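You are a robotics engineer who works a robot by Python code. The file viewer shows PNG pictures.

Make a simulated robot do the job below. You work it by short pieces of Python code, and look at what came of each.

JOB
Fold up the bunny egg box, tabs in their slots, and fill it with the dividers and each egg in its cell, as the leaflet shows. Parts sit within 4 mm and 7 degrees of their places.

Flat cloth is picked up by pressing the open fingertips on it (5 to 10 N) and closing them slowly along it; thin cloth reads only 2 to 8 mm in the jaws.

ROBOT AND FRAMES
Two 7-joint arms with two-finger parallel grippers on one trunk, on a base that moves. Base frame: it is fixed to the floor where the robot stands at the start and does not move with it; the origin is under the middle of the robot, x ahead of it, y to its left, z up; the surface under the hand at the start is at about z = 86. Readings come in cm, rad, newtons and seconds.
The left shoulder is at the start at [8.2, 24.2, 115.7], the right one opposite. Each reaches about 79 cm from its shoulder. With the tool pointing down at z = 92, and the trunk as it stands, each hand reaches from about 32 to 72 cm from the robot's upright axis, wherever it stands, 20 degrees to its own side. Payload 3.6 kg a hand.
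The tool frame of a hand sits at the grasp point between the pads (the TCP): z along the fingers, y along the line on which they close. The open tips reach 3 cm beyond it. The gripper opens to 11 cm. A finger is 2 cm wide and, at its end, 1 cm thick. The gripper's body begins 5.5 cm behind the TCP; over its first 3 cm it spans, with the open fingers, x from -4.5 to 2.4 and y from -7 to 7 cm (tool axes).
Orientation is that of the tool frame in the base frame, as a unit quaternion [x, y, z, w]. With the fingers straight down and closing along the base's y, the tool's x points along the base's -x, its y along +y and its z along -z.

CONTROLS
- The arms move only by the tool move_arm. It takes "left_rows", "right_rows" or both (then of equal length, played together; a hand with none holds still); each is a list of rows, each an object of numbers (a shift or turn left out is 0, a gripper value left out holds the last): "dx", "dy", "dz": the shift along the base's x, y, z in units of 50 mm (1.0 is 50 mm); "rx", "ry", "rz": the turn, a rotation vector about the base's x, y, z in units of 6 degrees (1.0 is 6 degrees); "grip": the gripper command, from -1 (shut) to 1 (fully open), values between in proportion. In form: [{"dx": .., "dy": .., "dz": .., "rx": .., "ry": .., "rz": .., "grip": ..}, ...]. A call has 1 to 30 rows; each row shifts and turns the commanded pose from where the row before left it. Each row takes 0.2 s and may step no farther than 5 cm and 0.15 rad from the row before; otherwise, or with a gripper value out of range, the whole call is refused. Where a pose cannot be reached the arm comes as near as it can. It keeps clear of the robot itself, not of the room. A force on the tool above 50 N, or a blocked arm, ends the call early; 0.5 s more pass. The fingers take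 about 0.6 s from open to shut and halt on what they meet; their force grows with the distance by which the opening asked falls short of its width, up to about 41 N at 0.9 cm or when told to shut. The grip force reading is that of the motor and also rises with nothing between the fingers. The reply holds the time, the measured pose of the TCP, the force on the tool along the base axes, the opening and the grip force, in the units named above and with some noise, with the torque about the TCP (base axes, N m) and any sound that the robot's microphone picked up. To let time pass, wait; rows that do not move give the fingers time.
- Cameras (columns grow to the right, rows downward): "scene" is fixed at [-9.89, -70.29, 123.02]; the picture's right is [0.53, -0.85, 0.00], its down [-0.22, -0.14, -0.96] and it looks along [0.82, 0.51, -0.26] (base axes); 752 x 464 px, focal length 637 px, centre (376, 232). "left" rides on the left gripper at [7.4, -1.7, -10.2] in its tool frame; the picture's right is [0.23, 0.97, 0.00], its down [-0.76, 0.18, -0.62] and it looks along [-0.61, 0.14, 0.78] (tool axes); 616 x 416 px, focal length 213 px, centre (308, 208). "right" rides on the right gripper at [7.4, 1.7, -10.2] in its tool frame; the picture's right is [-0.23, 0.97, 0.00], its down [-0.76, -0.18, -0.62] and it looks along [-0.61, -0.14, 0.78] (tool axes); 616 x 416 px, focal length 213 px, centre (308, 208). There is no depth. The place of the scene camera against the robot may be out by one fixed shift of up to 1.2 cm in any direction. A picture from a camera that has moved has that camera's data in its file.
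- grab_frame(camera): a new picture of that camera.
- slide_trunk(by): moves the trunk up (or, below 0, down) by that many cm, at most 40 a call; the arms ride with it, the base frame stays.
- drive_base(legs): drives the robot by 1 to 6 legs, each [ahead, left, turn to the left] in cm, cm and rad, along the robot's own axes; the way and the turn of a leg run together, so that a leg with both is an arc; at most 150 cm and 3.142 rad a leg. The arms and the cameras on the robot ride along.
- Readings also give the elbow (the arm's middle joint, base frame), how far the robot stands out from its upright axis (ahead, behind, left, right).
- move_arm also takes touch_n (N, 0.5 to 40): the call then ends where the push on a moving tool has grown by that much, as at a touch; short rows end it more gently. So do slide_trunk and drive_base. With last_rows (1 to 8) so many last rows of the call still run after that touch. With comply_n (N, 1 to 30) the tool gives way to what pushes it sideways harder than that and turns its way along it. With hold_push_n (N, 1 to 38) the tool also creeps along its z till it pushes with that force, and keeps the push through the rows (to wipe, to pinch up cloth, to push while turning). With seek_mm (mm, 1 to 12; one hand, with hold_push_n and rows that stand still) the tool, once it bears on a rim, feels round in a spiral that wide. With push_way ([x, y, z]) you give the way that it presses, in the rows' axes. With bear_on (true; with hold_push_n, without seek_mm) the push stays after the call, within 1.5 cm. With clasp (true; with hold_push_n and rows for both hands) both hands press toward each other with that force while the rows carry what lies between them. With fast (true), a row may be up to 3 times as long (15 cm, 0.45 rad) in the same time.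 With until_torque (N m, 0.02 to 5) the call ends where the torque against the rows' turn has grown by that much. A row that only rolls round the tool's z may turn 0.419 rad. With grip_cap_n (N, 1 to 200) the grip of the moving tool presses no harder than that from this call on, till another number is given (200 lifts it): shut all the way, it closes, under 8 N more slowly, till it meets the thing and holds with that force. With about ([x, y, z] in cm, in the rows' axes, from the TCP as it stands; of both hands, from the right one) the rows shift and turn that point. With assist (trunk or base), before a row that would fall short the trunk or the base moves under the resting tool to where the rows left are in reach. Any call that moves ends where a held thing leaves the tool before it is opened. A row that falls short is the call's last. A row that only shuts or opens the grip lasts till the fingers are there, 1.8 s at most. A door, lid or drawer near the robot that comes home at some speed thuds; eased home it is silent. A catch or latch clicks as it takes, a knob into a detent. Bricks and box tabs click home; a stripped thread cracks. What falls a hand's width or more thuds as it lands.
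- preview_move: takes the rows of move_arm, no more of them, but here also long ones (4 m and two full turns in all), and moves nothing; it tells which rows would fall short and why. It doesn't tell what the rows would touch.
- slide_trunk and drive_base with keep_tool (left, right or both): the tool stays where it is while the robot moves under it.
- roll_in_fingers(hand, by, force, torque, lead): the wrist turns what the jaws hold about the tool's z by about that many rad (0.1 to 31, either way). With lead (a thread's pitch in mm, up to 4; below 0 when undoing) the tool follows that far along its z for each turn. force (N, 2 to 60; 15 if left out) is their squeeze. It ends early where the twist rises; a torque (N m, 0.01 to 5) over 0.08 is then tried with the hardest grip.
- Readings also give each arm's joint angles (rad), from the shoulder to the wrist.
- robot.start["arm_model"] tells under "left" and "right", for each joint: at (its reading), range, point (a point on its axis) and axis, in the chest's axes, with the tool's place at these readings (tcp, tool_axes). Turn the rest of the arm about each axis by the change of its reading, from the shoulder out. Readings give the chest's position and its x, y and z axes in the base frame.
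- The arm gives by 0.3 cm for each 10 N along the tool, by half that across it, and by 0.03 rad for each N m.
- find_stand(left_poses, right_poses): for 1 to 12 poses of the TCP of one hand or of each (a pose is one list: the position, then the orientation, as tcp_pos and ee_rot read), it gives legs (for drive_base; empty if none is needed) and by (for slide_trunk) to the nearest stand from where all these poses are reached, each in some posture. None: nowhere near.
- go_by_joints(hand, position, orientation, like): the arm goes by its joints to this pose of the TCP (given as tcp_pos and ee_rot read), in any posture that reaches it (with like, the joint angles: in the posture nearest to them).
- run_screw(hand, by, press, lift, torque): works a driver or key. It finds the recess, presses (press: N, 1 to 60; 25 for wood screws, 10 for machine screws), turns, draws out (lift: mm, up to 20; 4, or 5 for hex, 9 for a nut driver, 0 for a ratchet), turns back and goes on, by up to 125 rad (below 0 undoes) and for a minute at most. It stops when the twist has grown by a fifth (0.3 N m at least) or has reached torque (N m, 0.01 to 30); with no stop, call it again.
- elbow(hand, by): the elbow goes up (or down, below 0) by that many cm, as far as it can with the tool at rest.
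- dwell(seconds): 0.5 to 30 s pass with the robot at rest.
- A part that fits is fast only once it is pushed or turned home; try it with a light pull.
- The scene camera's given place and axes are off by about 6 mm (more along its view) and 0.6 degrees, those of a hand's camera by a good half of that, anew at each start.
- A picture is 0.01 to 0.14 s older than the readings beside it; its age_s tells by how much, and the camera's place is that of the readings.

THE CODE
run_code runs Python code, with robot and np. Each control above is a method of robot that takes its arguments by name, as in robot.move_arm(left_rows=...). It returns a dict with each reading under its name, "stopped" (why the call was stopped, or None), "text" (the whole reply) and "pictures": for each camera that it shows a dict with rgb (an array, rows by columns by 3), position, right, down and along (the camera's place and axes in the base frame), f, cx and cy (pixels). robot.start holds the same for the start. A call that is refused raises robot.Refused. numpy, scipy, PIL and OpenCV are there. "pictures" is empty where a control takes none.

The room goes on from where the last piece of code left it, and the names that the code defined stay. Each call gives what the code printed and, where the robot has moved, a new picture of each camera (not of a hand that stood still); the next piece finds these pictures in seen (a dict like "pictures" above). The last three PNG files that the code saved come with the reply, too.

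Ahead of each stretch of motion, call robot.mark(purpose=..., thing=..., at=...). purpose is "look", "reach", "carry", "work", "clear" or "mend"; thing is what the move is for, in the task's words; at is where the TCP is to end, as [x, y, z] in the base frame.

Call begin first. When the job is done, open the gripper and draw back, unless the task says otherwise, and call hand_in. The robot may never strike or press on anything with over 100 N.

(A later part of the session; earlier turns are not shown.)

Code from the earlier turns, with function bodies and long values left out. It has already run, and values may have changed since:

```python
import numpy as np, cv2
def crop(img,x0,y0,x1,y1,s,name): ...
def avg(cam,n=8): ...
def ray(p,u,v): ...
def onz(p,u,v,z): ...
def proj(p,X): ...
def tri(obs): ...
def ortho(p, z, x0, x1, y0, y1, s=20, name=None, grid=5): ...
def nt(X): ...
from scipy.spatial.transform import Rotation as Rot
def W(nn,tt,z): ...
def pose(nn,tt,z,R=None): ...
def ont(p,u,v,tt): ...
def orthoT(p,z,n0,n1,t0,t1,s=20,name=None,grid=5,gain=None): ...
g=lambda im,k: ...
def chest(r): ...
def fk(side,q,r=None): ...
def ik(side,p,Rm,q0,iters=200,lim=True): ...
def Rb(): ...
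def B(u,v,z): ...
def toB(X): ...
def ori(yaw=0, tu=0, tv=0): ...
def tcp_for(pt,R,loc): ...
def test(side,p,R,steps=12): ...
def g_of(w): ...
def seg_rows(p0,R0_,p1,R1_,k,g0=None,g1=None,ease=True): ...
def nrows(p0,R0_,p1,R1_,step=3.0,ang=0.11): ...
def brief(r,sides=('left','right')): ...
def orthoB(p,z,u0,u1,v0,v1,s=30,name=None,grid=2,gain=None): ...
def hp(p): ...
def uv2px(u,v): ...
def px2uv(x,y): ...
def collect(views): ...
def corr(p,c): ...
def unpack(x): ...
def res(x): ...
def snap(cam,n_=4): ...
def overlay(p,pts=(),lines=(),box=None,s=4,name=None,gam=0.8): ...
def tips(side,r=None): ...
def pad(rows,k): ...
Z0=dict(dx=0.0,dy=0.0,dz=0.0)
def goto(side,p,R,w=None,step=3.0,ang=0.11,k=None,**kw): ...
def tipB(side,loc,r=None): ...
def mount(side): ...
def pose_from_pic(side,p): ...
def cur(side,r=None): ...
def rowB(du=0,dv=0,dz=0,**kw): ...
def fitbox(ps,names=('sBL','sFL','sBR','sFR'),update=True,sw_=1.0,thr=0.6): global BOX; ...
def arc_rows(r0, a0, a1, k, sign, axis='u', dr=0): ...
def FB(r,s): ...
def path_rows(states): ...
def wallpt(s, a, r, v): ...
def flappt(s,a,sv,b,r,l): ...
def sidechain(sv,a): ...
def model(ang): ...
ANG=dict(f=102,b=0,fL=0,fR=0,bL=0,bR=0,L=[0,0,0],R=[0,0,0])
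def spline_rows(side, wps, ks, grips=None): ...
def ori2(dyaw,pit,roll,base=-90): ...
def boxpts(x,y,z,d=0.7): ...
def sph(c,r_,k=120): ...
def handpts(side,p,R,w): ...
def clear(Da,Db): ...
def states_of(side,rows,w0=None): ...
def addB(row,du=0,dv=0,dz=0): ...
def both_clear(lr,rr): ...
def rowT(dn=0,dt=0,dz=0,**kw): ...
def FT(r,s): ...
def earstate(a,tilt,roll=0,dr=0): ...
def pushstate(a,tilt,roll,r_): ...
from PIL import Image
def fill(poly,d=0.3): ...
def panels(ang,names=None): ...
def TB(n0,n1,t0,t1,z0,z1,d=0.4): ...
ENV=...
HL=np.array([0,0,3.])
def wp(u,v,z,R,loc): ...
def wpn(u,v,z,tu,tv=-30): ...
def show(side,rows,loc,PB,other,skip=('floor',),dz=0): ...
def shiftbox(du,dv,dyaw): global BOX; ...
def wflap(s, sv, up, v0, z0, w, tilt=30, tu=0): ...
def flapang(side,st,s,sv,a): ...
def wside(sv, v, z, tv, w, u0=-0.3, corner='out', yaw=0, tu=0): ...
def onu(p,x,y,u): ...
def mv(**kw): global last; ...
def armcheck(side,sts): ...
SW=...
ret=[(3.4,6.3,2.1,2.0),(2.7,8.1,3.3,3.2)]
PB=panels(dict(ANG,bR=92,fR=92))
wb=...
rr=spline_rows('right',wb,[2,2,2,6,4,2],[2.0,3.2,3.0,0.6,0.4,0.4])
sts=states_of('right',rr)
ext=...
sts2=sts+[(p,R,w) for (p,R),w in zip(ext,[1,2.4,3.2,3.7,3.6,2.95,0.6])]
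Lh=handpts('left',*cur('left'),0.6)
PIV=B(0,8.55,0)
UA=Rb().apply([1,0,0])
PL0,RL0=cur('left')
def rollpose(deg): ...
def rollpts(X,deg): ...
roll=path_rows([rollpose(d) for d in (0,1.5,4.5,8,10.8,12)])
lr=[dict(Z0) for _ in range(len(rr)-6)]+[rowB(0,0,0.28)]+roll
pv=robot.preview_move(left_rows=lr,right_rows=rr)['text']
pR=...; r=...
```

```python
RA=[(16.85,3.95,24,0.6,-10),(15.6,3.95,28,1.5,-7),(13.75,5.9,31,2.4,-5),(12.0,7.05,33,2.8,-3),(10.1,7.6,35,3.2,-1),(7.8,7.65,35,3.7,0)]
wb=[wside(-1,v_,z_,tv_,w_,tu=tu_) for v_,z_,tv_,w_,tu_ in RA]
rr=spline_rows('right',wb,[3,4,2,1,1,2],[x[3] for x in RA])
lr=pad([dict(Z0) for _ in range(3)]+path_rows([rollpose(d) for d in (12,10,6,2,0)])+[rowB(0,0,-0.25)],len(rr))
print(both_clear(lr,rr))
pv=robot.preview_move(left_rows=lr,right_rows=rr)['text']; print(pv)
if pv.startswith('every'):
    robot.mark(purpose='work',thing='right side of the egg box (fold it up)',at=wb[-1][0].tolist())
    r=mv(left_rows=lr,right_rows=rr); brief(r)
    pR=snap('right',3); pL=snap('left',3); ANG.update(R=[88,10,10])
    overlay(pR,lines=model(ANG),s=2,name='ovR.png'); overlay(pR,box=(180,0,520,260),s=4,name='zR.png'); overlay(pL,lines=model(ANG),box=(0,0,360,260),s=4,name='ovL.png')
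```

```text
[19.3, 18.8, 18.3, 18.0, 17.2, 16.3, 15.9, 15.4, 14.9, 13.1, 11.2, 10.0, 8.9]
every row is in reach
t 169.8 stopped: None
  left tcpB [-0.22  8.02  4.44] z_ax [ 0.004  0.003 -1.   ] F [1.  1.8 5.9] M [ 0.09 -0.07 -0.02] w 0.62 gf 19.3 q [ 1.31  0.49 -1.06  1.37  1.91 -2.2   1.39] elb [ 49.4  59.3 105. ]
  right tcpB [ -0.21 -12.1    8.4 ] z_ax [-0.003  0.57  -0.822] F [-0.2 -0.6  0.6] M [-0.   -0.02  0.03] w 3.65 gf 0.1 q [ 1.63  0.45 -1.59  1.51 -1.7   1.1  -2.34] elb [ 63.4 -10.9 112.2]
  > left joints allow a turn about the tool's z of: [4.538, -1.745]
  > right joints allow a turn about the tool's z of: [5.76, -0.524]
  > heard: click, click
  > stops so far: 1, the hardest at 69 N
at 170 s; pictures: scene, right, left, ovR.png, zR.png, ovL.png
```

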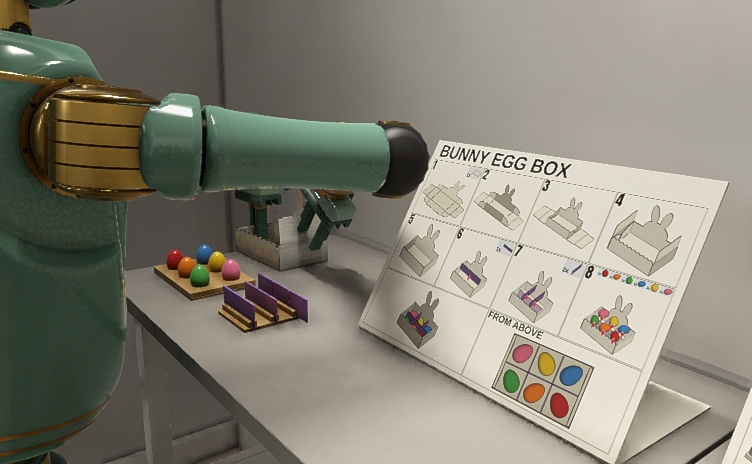

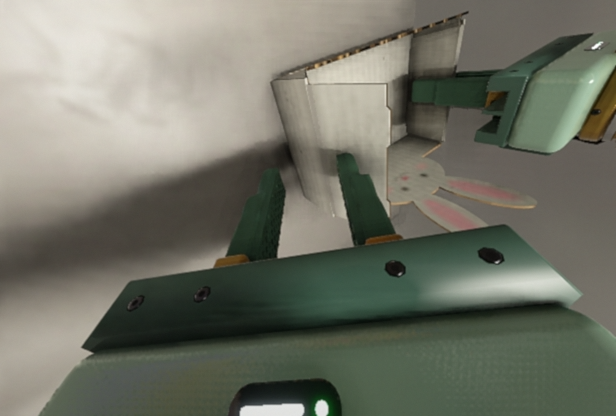

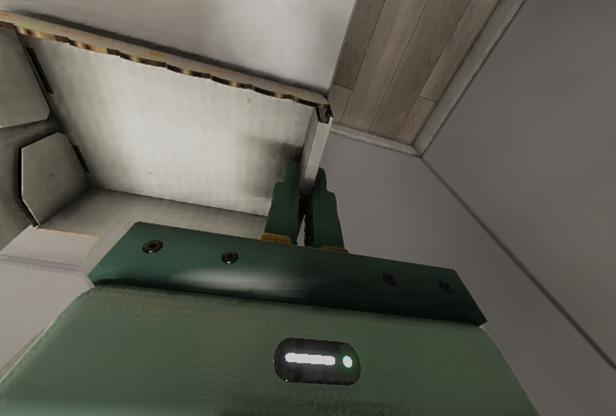

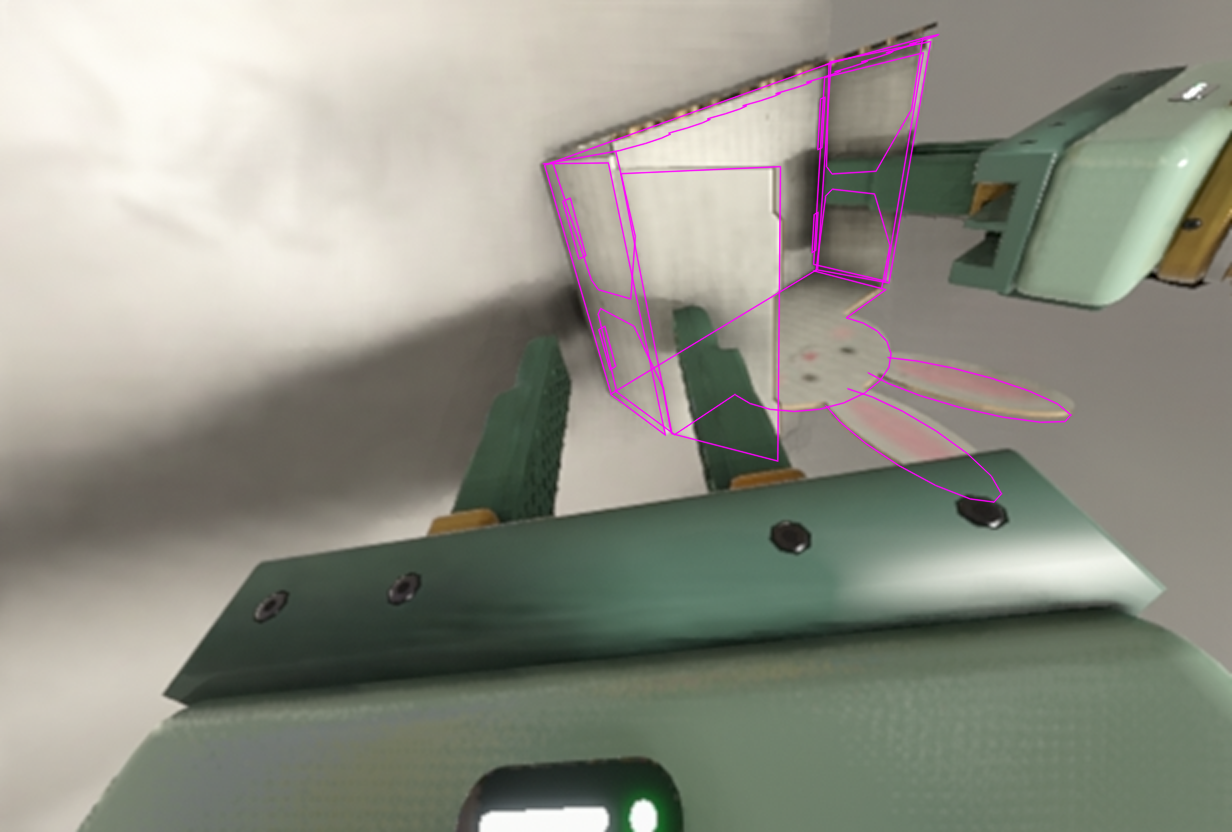

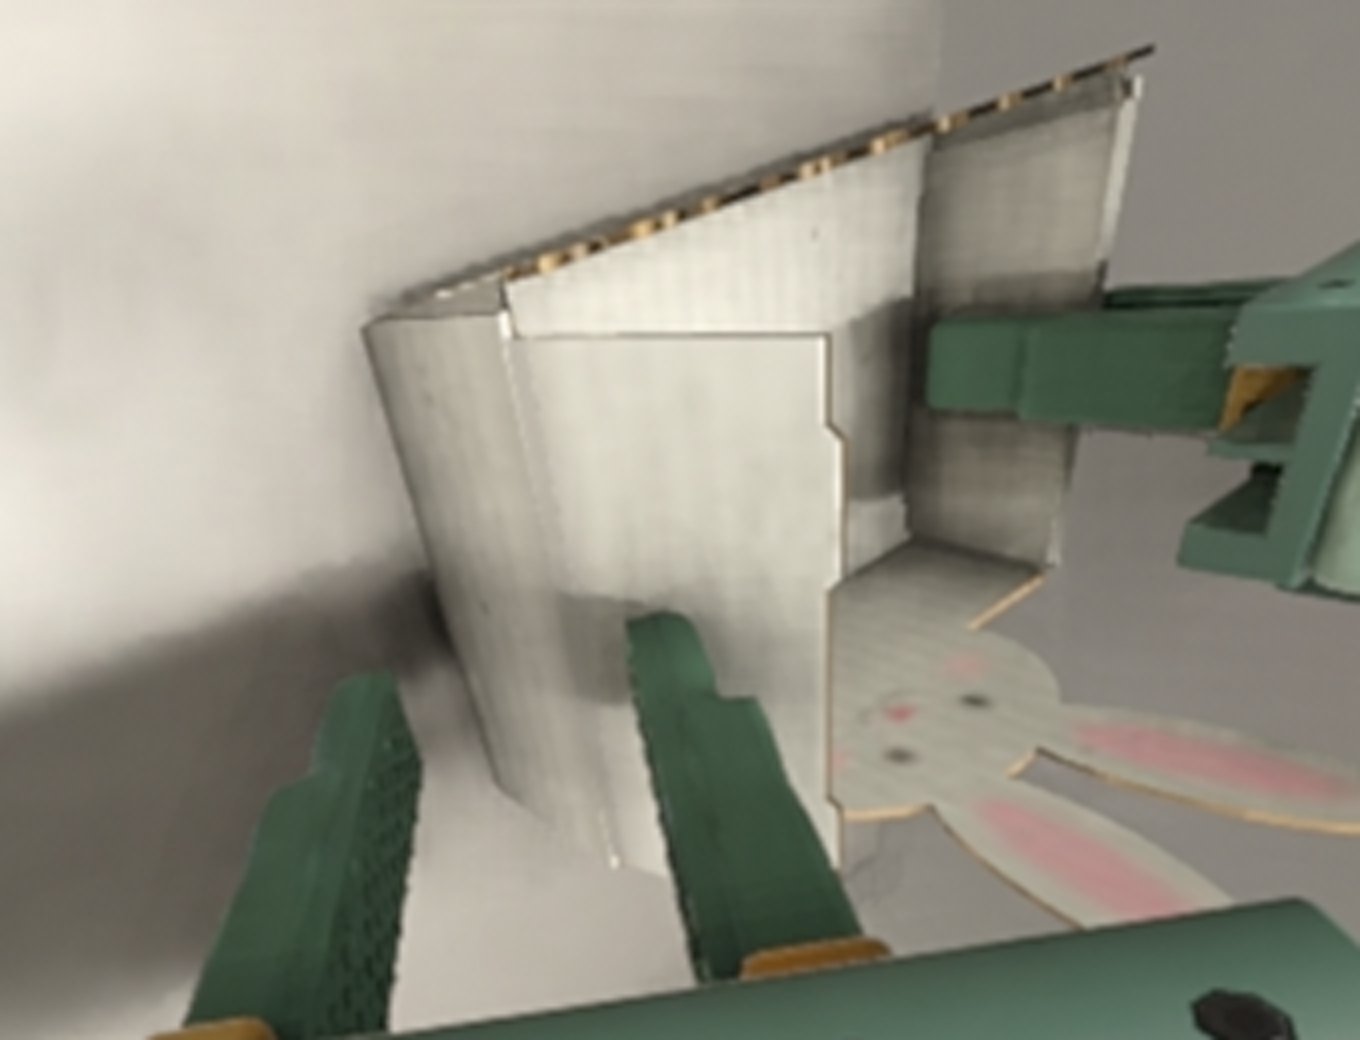

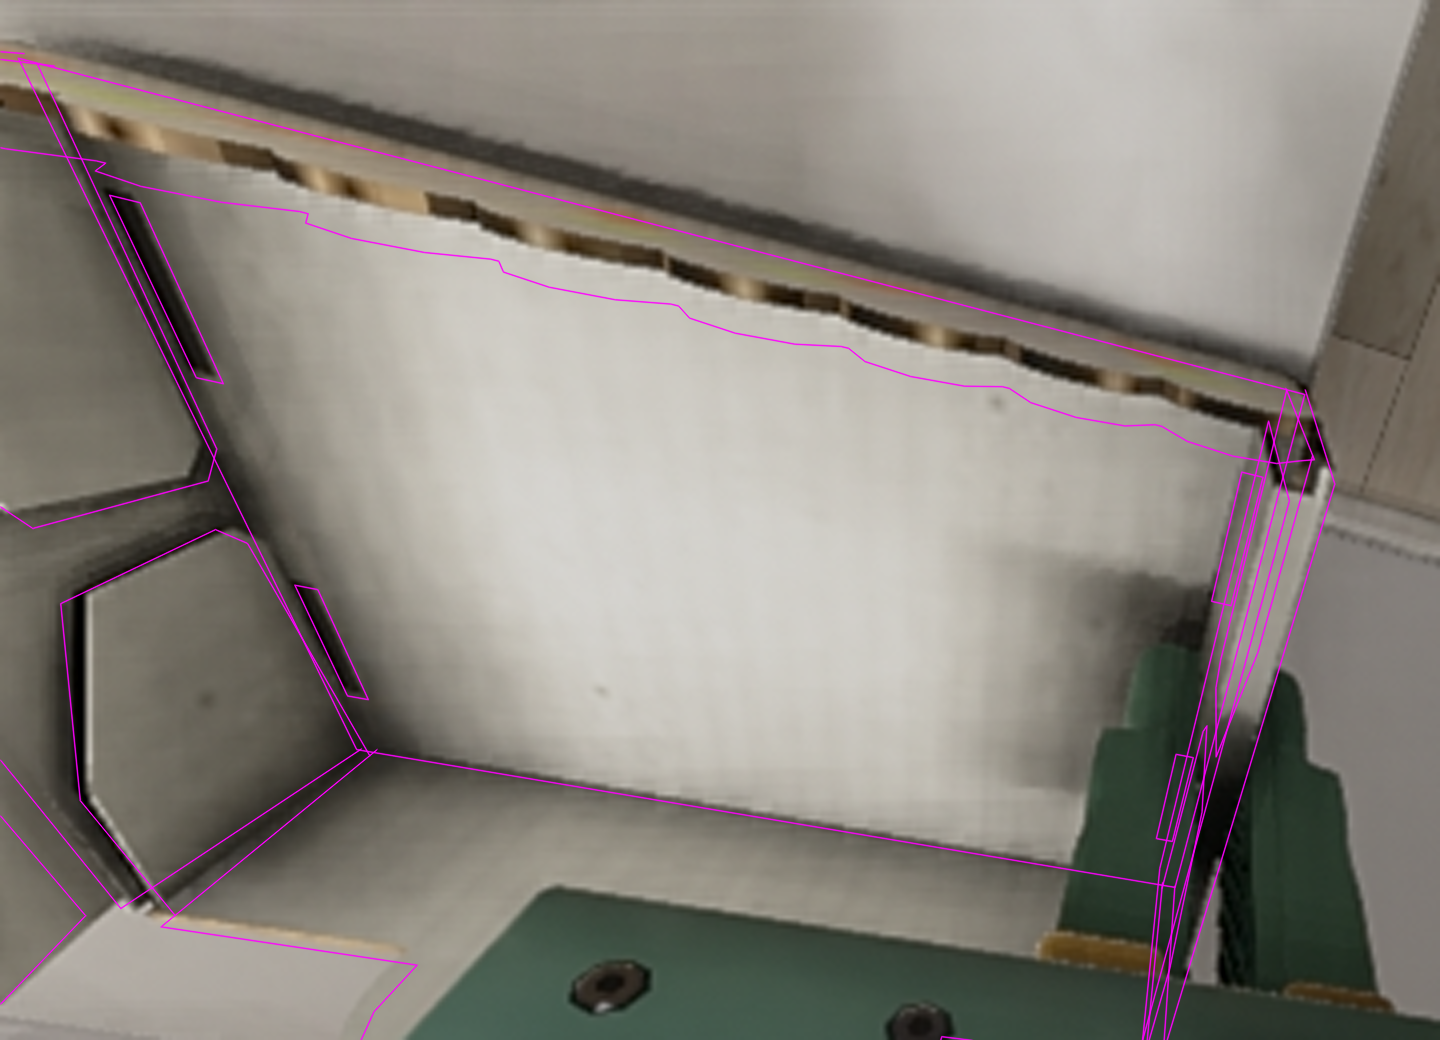

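```python
RB=[(7.1,7.15,35,3.9),(5.9,6.55,32,4.0),(5.3,5.4,26,3.6),(5.3,4.4,20,3.35),(5.55,3.5,14,2.95),(6.4,2.5,6,2.0),(6.95,2.2,0,1.35)]
wb=[wside(-1,*x,corner='pad') for x in RB]
rr=spline_rows('right',wb,[1,2,2,2,2,2,2],[x[3] for x in RB])
print(both_clear([],rr))
pv=robot.preview_move(right_rows=rr)['text']; print(pv)
if pv.startswith('every'):
    robot.mark(purpose='work',thing='right inner panel (roll it over)',at=wb[-1][0].tolist())
    r=mv(right_rows=rr); brief(r)
    pR=snap('right',3); pL=snap('left',3); ANG.update(R=[90,80,84],f=84,b=85)
    overlay(pR,lines=model(ANG),s=2,name='ovR.png'); overlay(pR,box=(230,30,520,250),s=4,name='zR.png'); overlay(pL,box=(0,0,200,260),s=4,name='zL.png')
```

```text
[7.6, 7.1, 6.7, 6.4, 5.5, 4.9, 4.3, 3.9, 3.4, 2.9, 2.5, 2.1, 1.8]
every row is in reach
t 172.8 stopped: None
  left tcpB [-0.19  8.06  4.47] z_ax [ 0.004  0.006 -1.   ] F [0.4 4.4 5.6] M [ 0.19 -0.02 -0.01] w 0.62 gf 20.0 q [ 1.31  0.49 -1.06  1.37  1.91 -2.2   1.39] elb [ 49.2  59.6 105.2]
  right tcpB [-0.36 -7.8   5.24] z_ax [-0.001 -0.004 -1.   ] F [ 0.1 -0.6  2.2] M [-0.04  0.02  0.05] w 1.41 gf 2.1 q [ 1.81 -0.08 -1.92  1.01 -1.78  1.57 -2.43] elb [ 62.7   5.2 116.7]
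  > right joints allow a turn about the tool's z of: [5.585, -0.524]
  > stops so far: 1, the hardest at 69 N
at 173 s; pictures: scene, right, ovR.png, zR.png, zL.png
```

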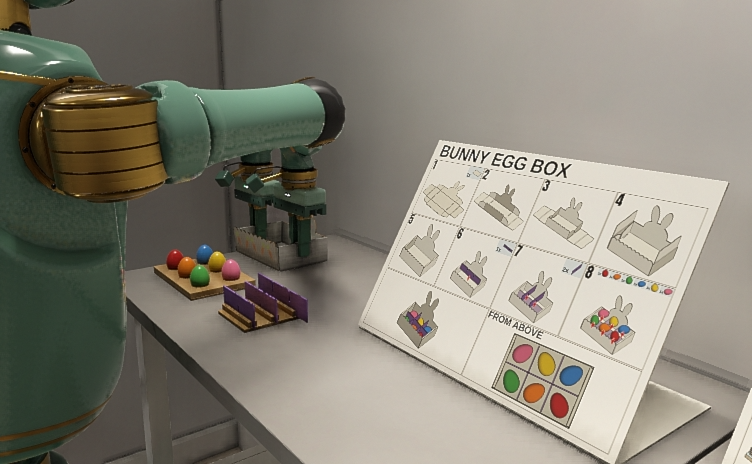

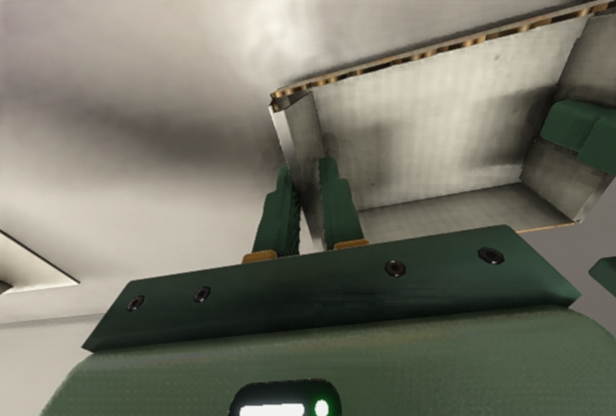

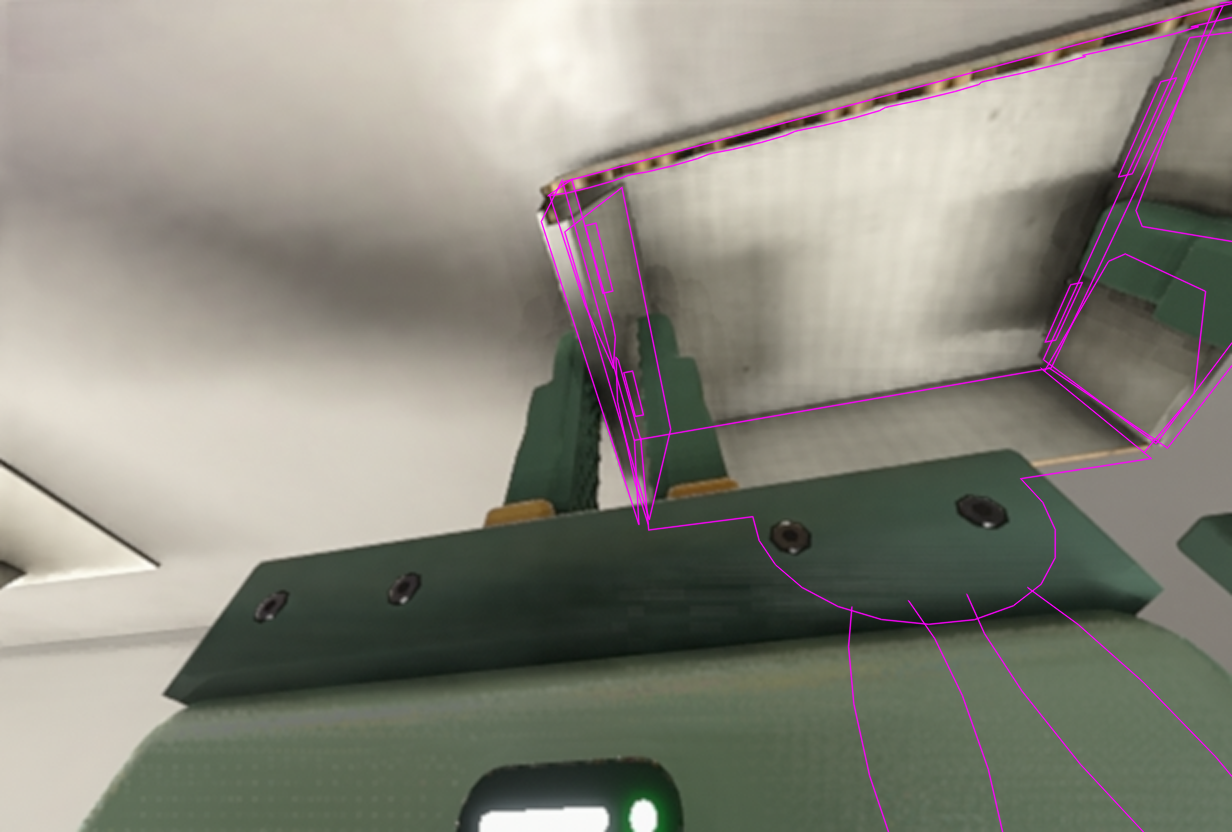

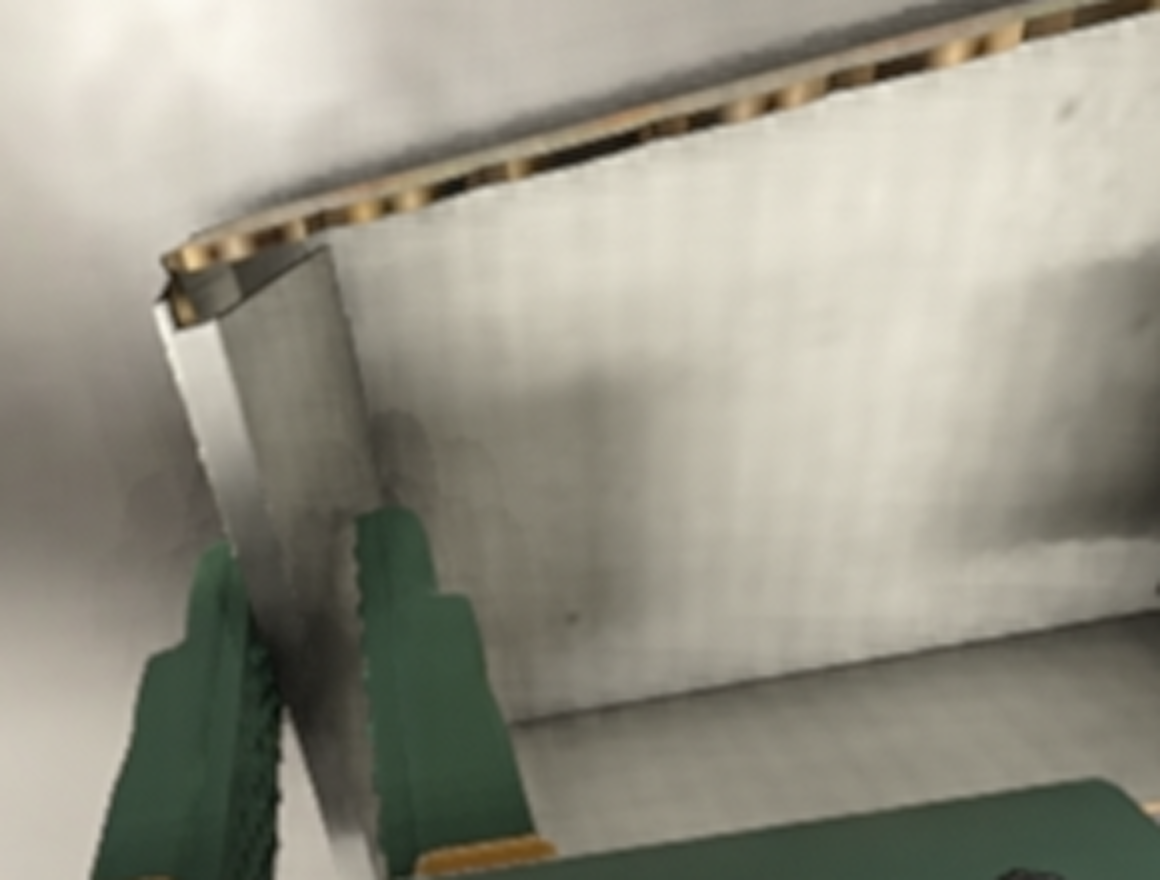

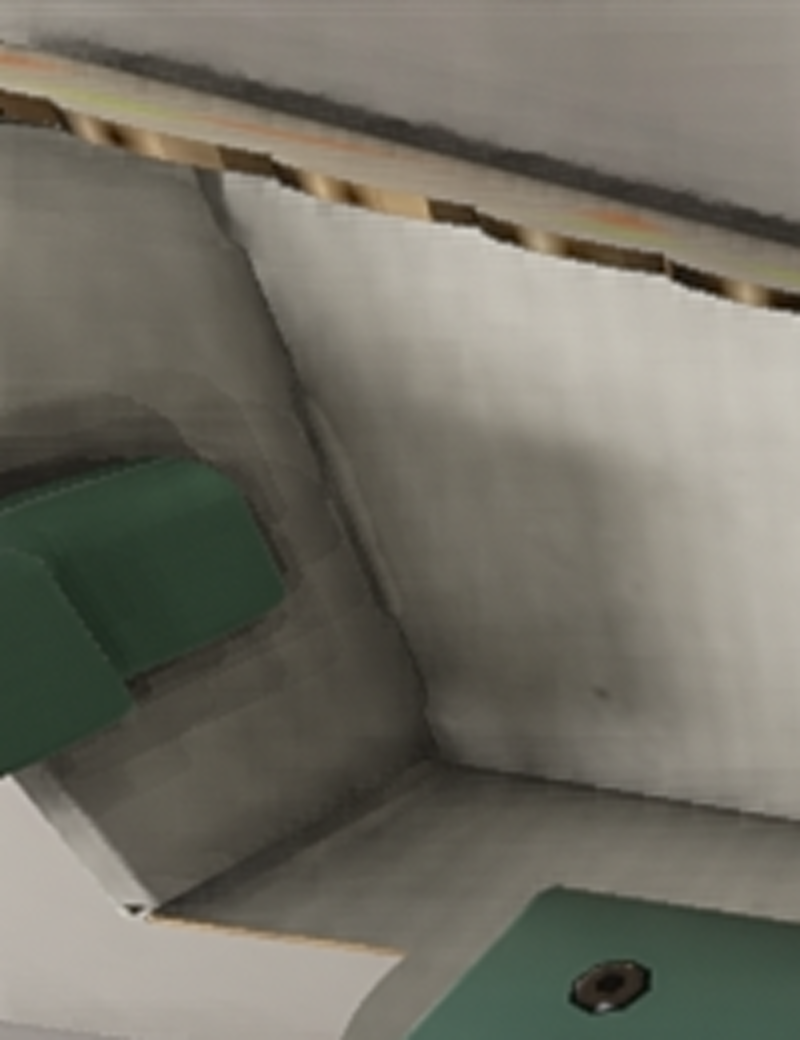

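```python
rows=[rowB(0,-0.08,0.1,grip=g_of(1.05)),rowB(0,-0.12,0,grip=g_of(0.8)),rowB(0,-0.1,0,grip=g_of(0.5)),rowB(0,-0.08,0,grip=g_of(0.2)),dict(Z0,grip=-1),Z0]
robot.mark(purpose='work',thing='right inner panel (press its tabs into the slots)',at=B(-0.3,-8.2,5.2).tolist())
r=mv(right_rows=rows,grip_cap_n=10); brief(r)
pR=snap('right',4); pL=snap('left',4)
overlay(pR,box=(230,30,520,250),s=4,name='zR.png'); overlay(pL,box=(0,20,130,230),s=6,name='zL.png',gam=0.65)
```

```text
t 174.4 stopped: None
  left tcpB [-0.33  7.93  4.5 ] z_ax [ 0.006 -0.001 -1.   ] F [-0.2  0.8  5.9] M [ 0.01  0.03 -0.01] w 0.62 gf 20.3 q [ 1.31  0.49 -1.06  1.37  1.91 -2.2   1.39] elb [ 49.4  59.4 105.2]
  right tcpB [-0.51 -8.03  5.25] z_ax [ 0.004  0.011 -1.   ] F [-0.6  0.4  1.2] M [ 0.23 -0.02  0.09] w 1.12 gf 8.7 q [ 1.81 -0.05 -1.91  1.04 -1.79  1.55 -2.41] elb [ 62.8   4.2 116.8]
  > right joints allow a turn about the tool's z of: [5.585, -0.524]
  > stops so far: 1, the hardest at 69 N
at 174 s; pictures: scene, right, zR.png, zL.png
```

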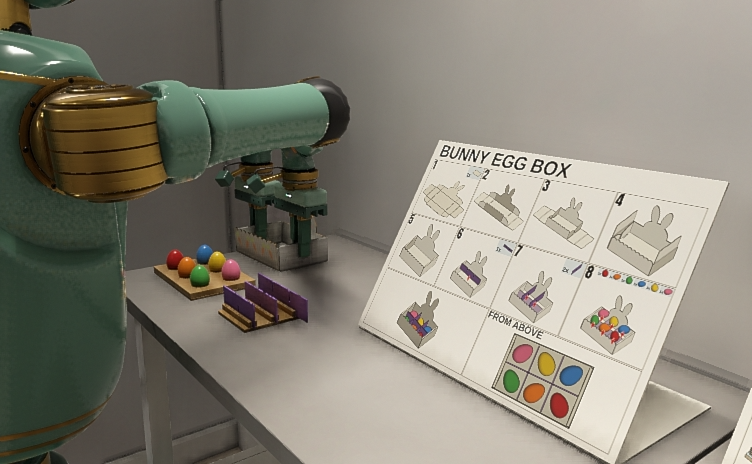

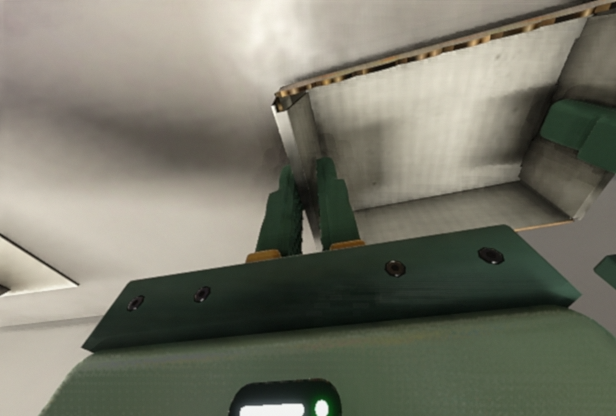

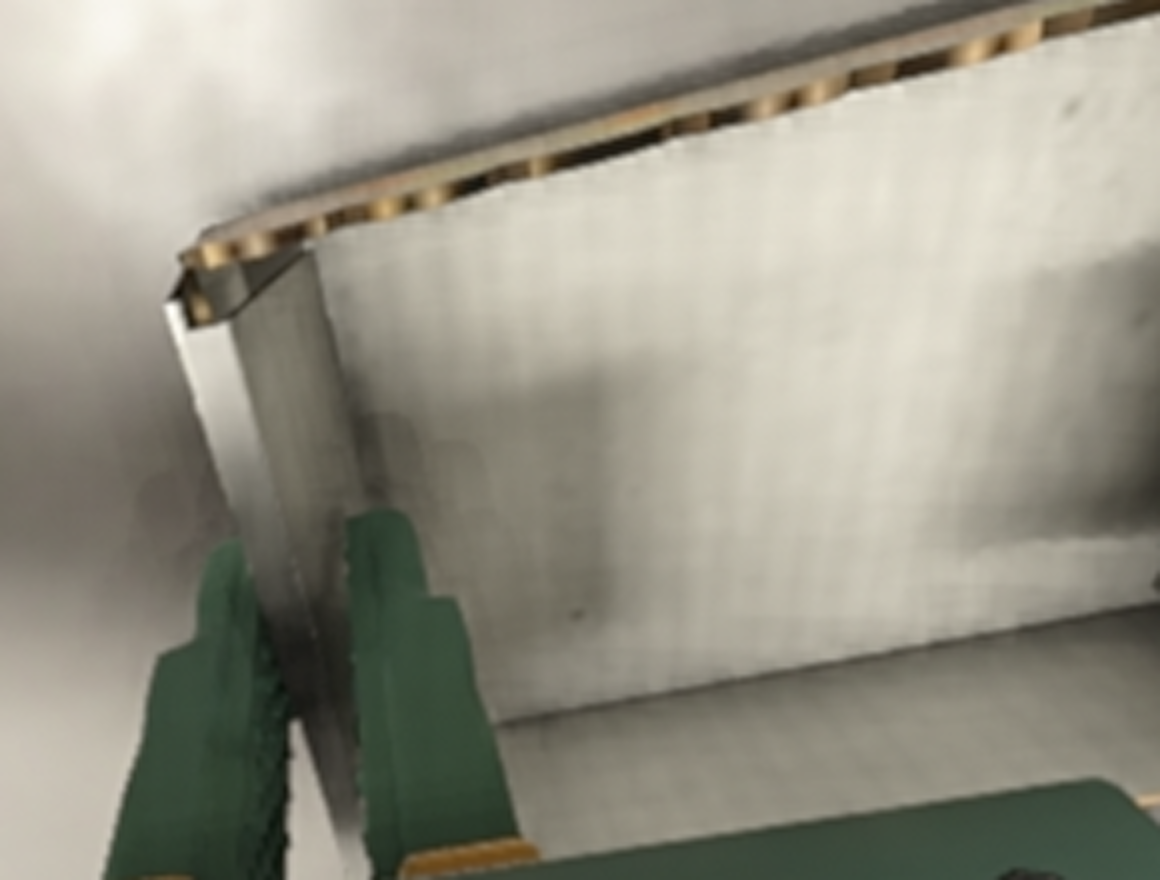

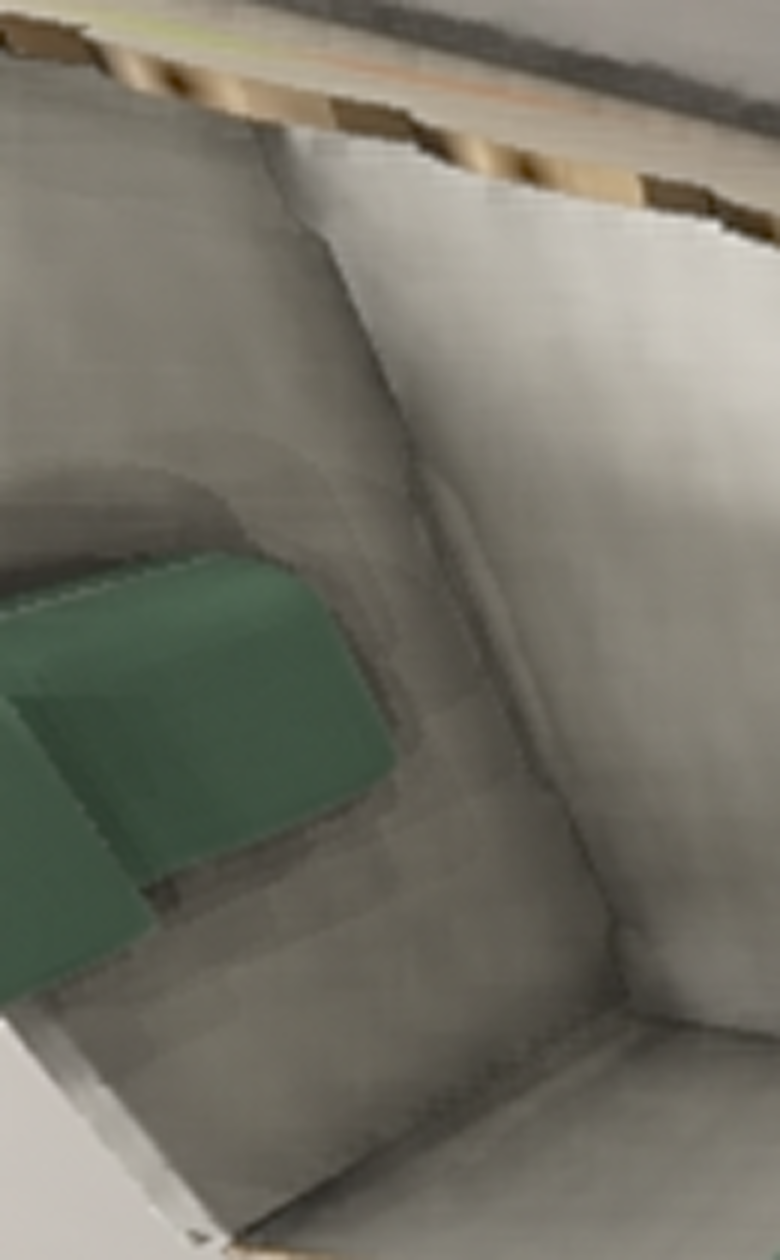

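```python
r=mv(right_rows=[rowB(0,-0.08,0.05,grip=-1),rowB(0,-0.08,0),Z0,Z0],grip_cap_n=22); brief(r)
pR=snap('right',4); pL=snap('left',4)
overlay(pR,box=(230,30,520,250),s=4,name='zR.png'); overlay(pL,box=(0,20,130,230),s=6,name='zL.png',gam=0.65)
```

```text
t 175.3 stopped: None
  left tcpB [-0.33  7.9   4.51] z_ax [ 0.006 -0.001 -1.   ] F [-0.7  1.8  6.9] M [ 0.1  -0.01 -0.06] w 0.62 gf 19.8 q [ 1.31  0.49 -1.06  1.37  1.91 -2.2   1.39] elb [ 49.4  59.4 105.2]
  right tcpB [-0.39 -8.35  5.29] z_ax [ 0.004 -0.007 -1.   ] F [ 1.3 -2.2  2. ] M [-0.04  0.15  0.05] w 0.54 gf 39.6 q [ 1.82 -0.06 -1.92  1.04 -1.79  1.56 -2.42] elb [ 62.7   4.8 117.4]
  > right joints allow a turn about the tool's z of: [5.585, -0.524]
  > stops so far: 1, the hardest at 69 N
at 175 s; pictures: scene, right, zR.png, zL.png
```

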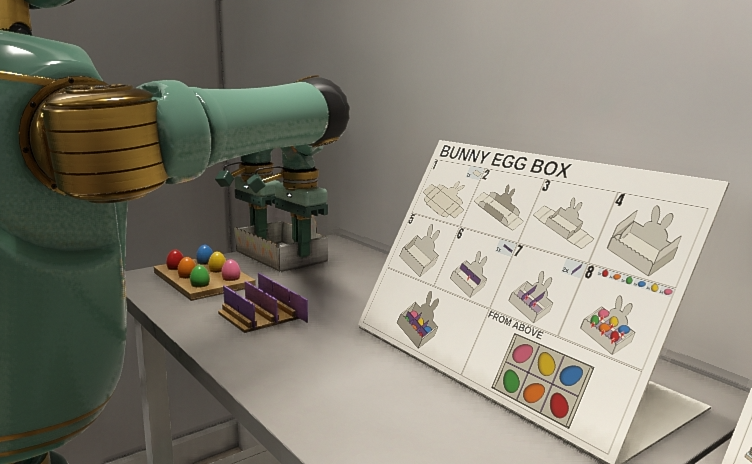

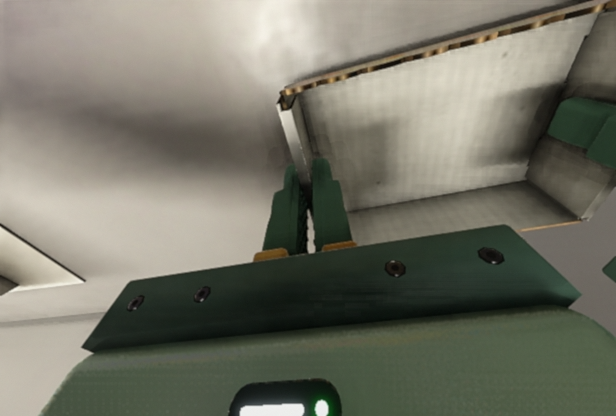

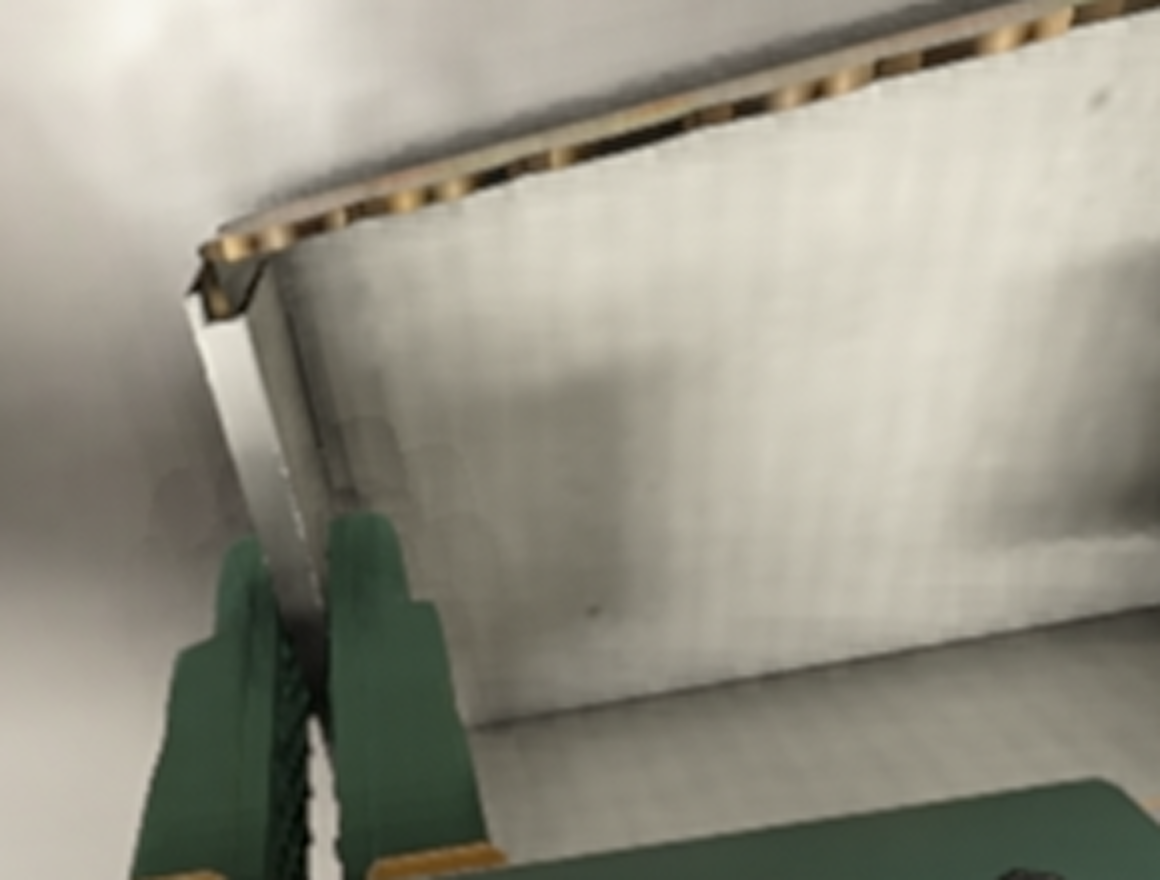

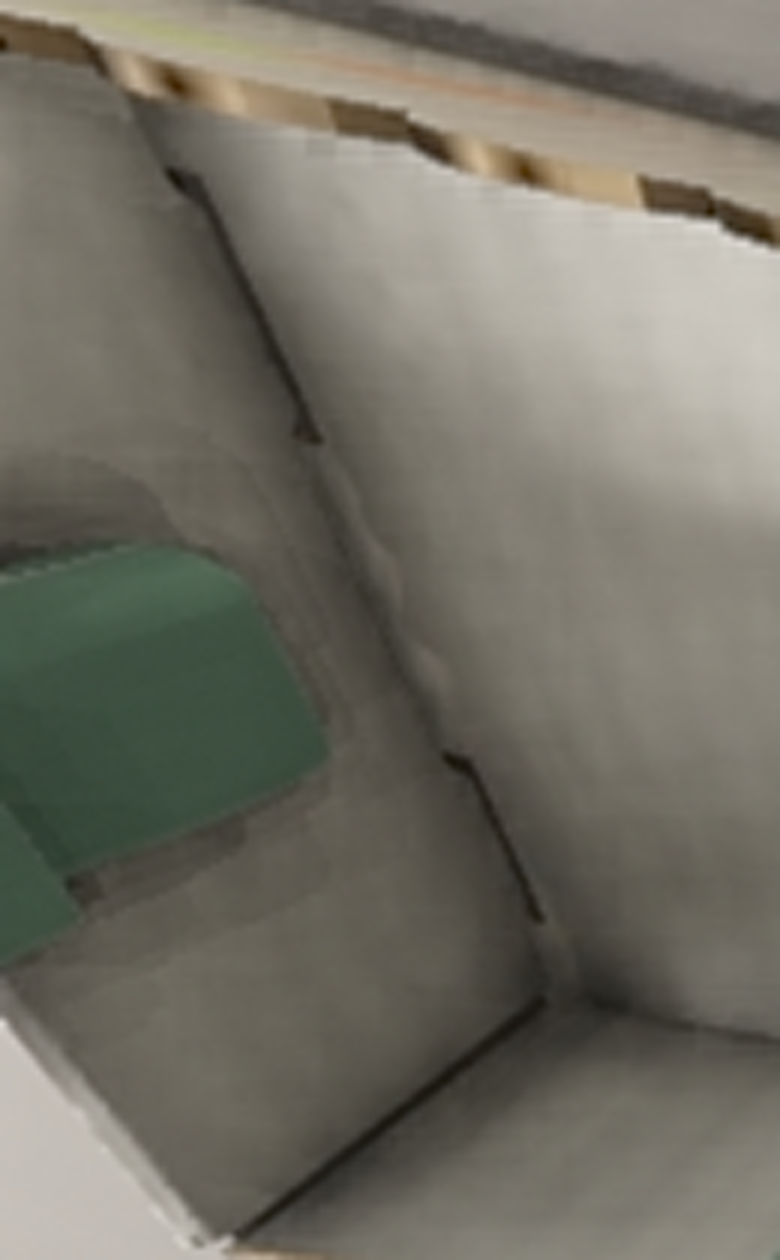

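```python
r=mv(right_rows=[dict(Z0,grip=-1),rowB(0,0.05,-0.3),rowB(0,0,-0.35),rowB(0,0,-0.35),rowB(0,0,-0.35),Z0],grip_cap_n=10); brief(r)
pR=snap('right',4); pL=snap('left',4)
overlay(pR,box=(230,30,616,250),s=3,name='zR.png'); overlay(pL,box=(0,20,130,230),s=6,name='zL.png',gam=0.65)
```

```text
t 177.0 stopped: None
  left tcpB [-0.36  7.91  4.51] z_ax [ 0.006 -0.001 -1.   ] F [1.1 0.7 6.4] M [-0.01 -0.01 -0.01] w 0.62 gf 19.8 q [ 1.31  0.49 -1.06  1.37  1.91 -2.2   1.39] elb [ 49.4  59.4 105.2]
  right tcpB [-0.38 -8.35  4.29] z_ax [-0.001 -0.001 -1.   ] F [-0.4 -1.2  9. ] M [-0.05  0.03  0.1 ] w 0.66 gf 7.5 q [ 1.8  -0.06 -1.92  1.03 -1.79  1.55 -2.42] elb [ 62.8   4.9 116.4]
  > right joints allow a turn about the tool's z of: [5.585, -0.524]
  > heard: click, click
  > stops so far: 1, the hardest at 69 N
at 177 s; pictures: scene, right, zR.png, zL.png
```

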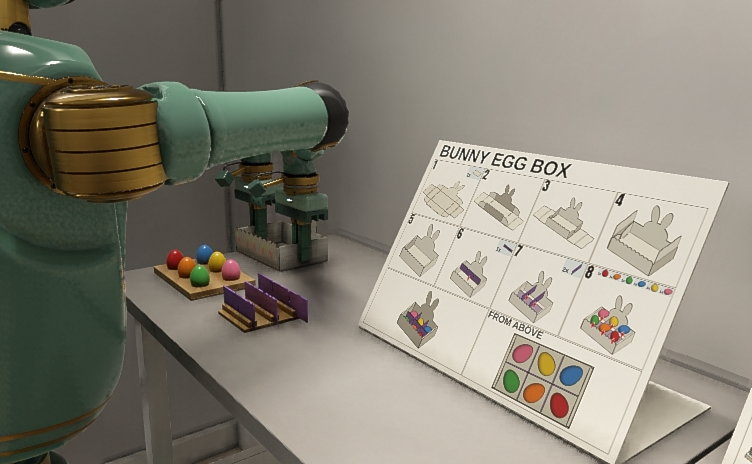

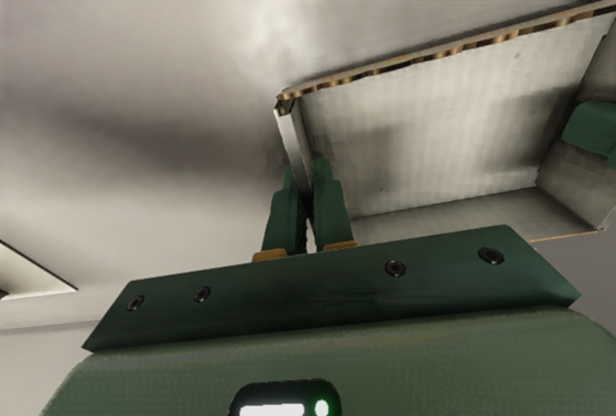

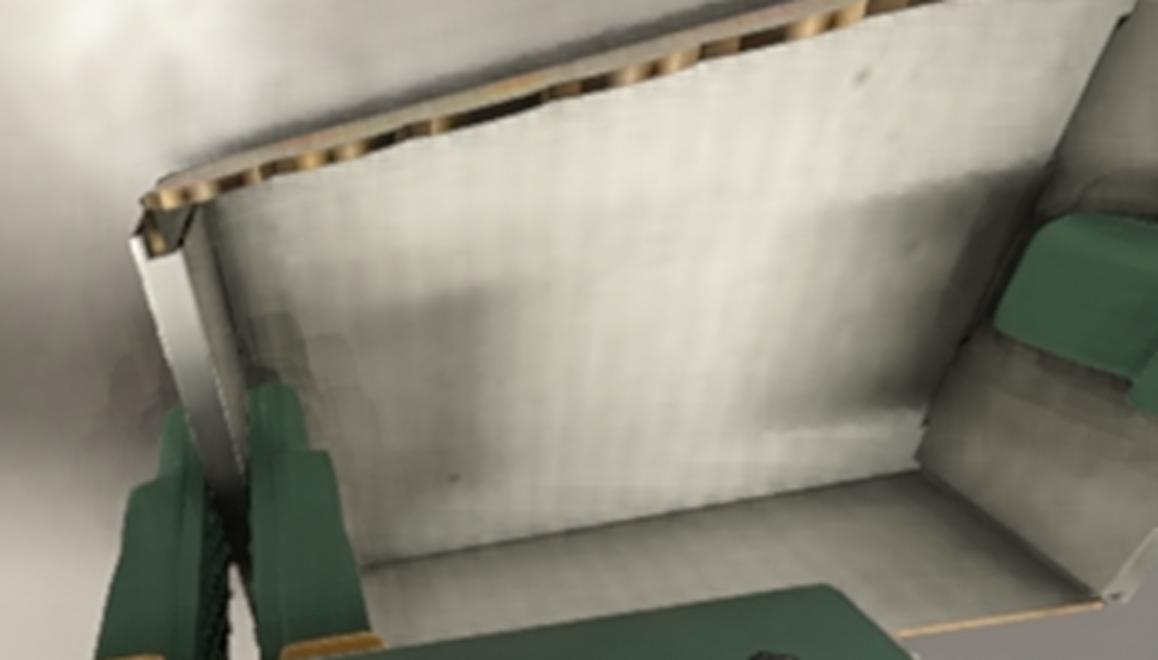

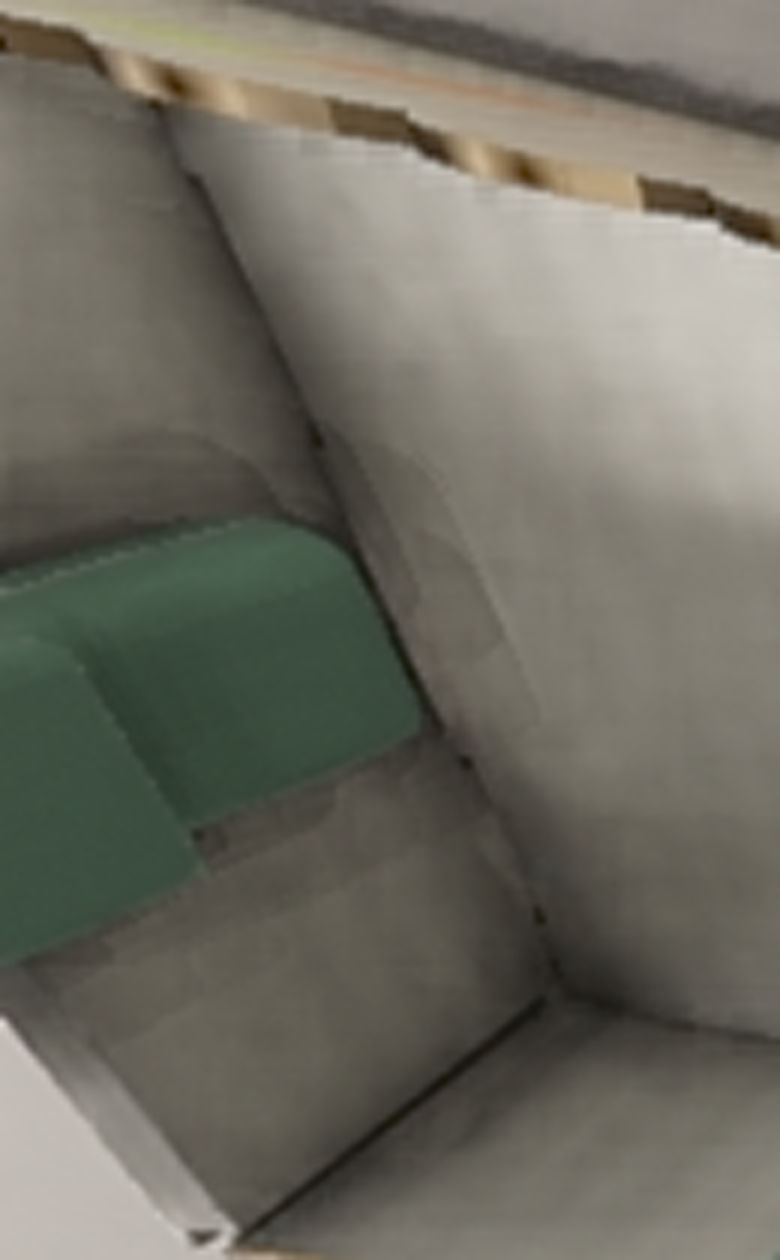

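```python
pR=snap('right',6); pL=snap('left',6)
def strip(p,z,u0,u1): return orthoB(p,z,u0,u1,-9.5,9.5,s=70,grid=1)
im=np.vstack([strip(pR,5.5,-7.2,-4.2),strip(pR,0.05,-7.2,-4.2),strip(pL,5.5,-7.2,-4.2),strip(pL,0.05,-7.2,-4.2)]); Image.fromarray(im).save('front.png')
im=np.vstack([strip(pR,4.85,4.2,7.2),strip(pR,0.2,4.2,7.2),strip(pL,4.85,4.2,7.2),strip(pL,0.2,4.2,7.2)]); Image.fromarray(im).save('back.png')
print(np.round(toB(np.array(pR['position'])),2),np.round(toB(np.array(pL['position'])),2))
```

```text
[-7.46 -6.9  13.67] [-8.23  6.5  14.86]
at 177 s; pictures: front.png, back.png
```

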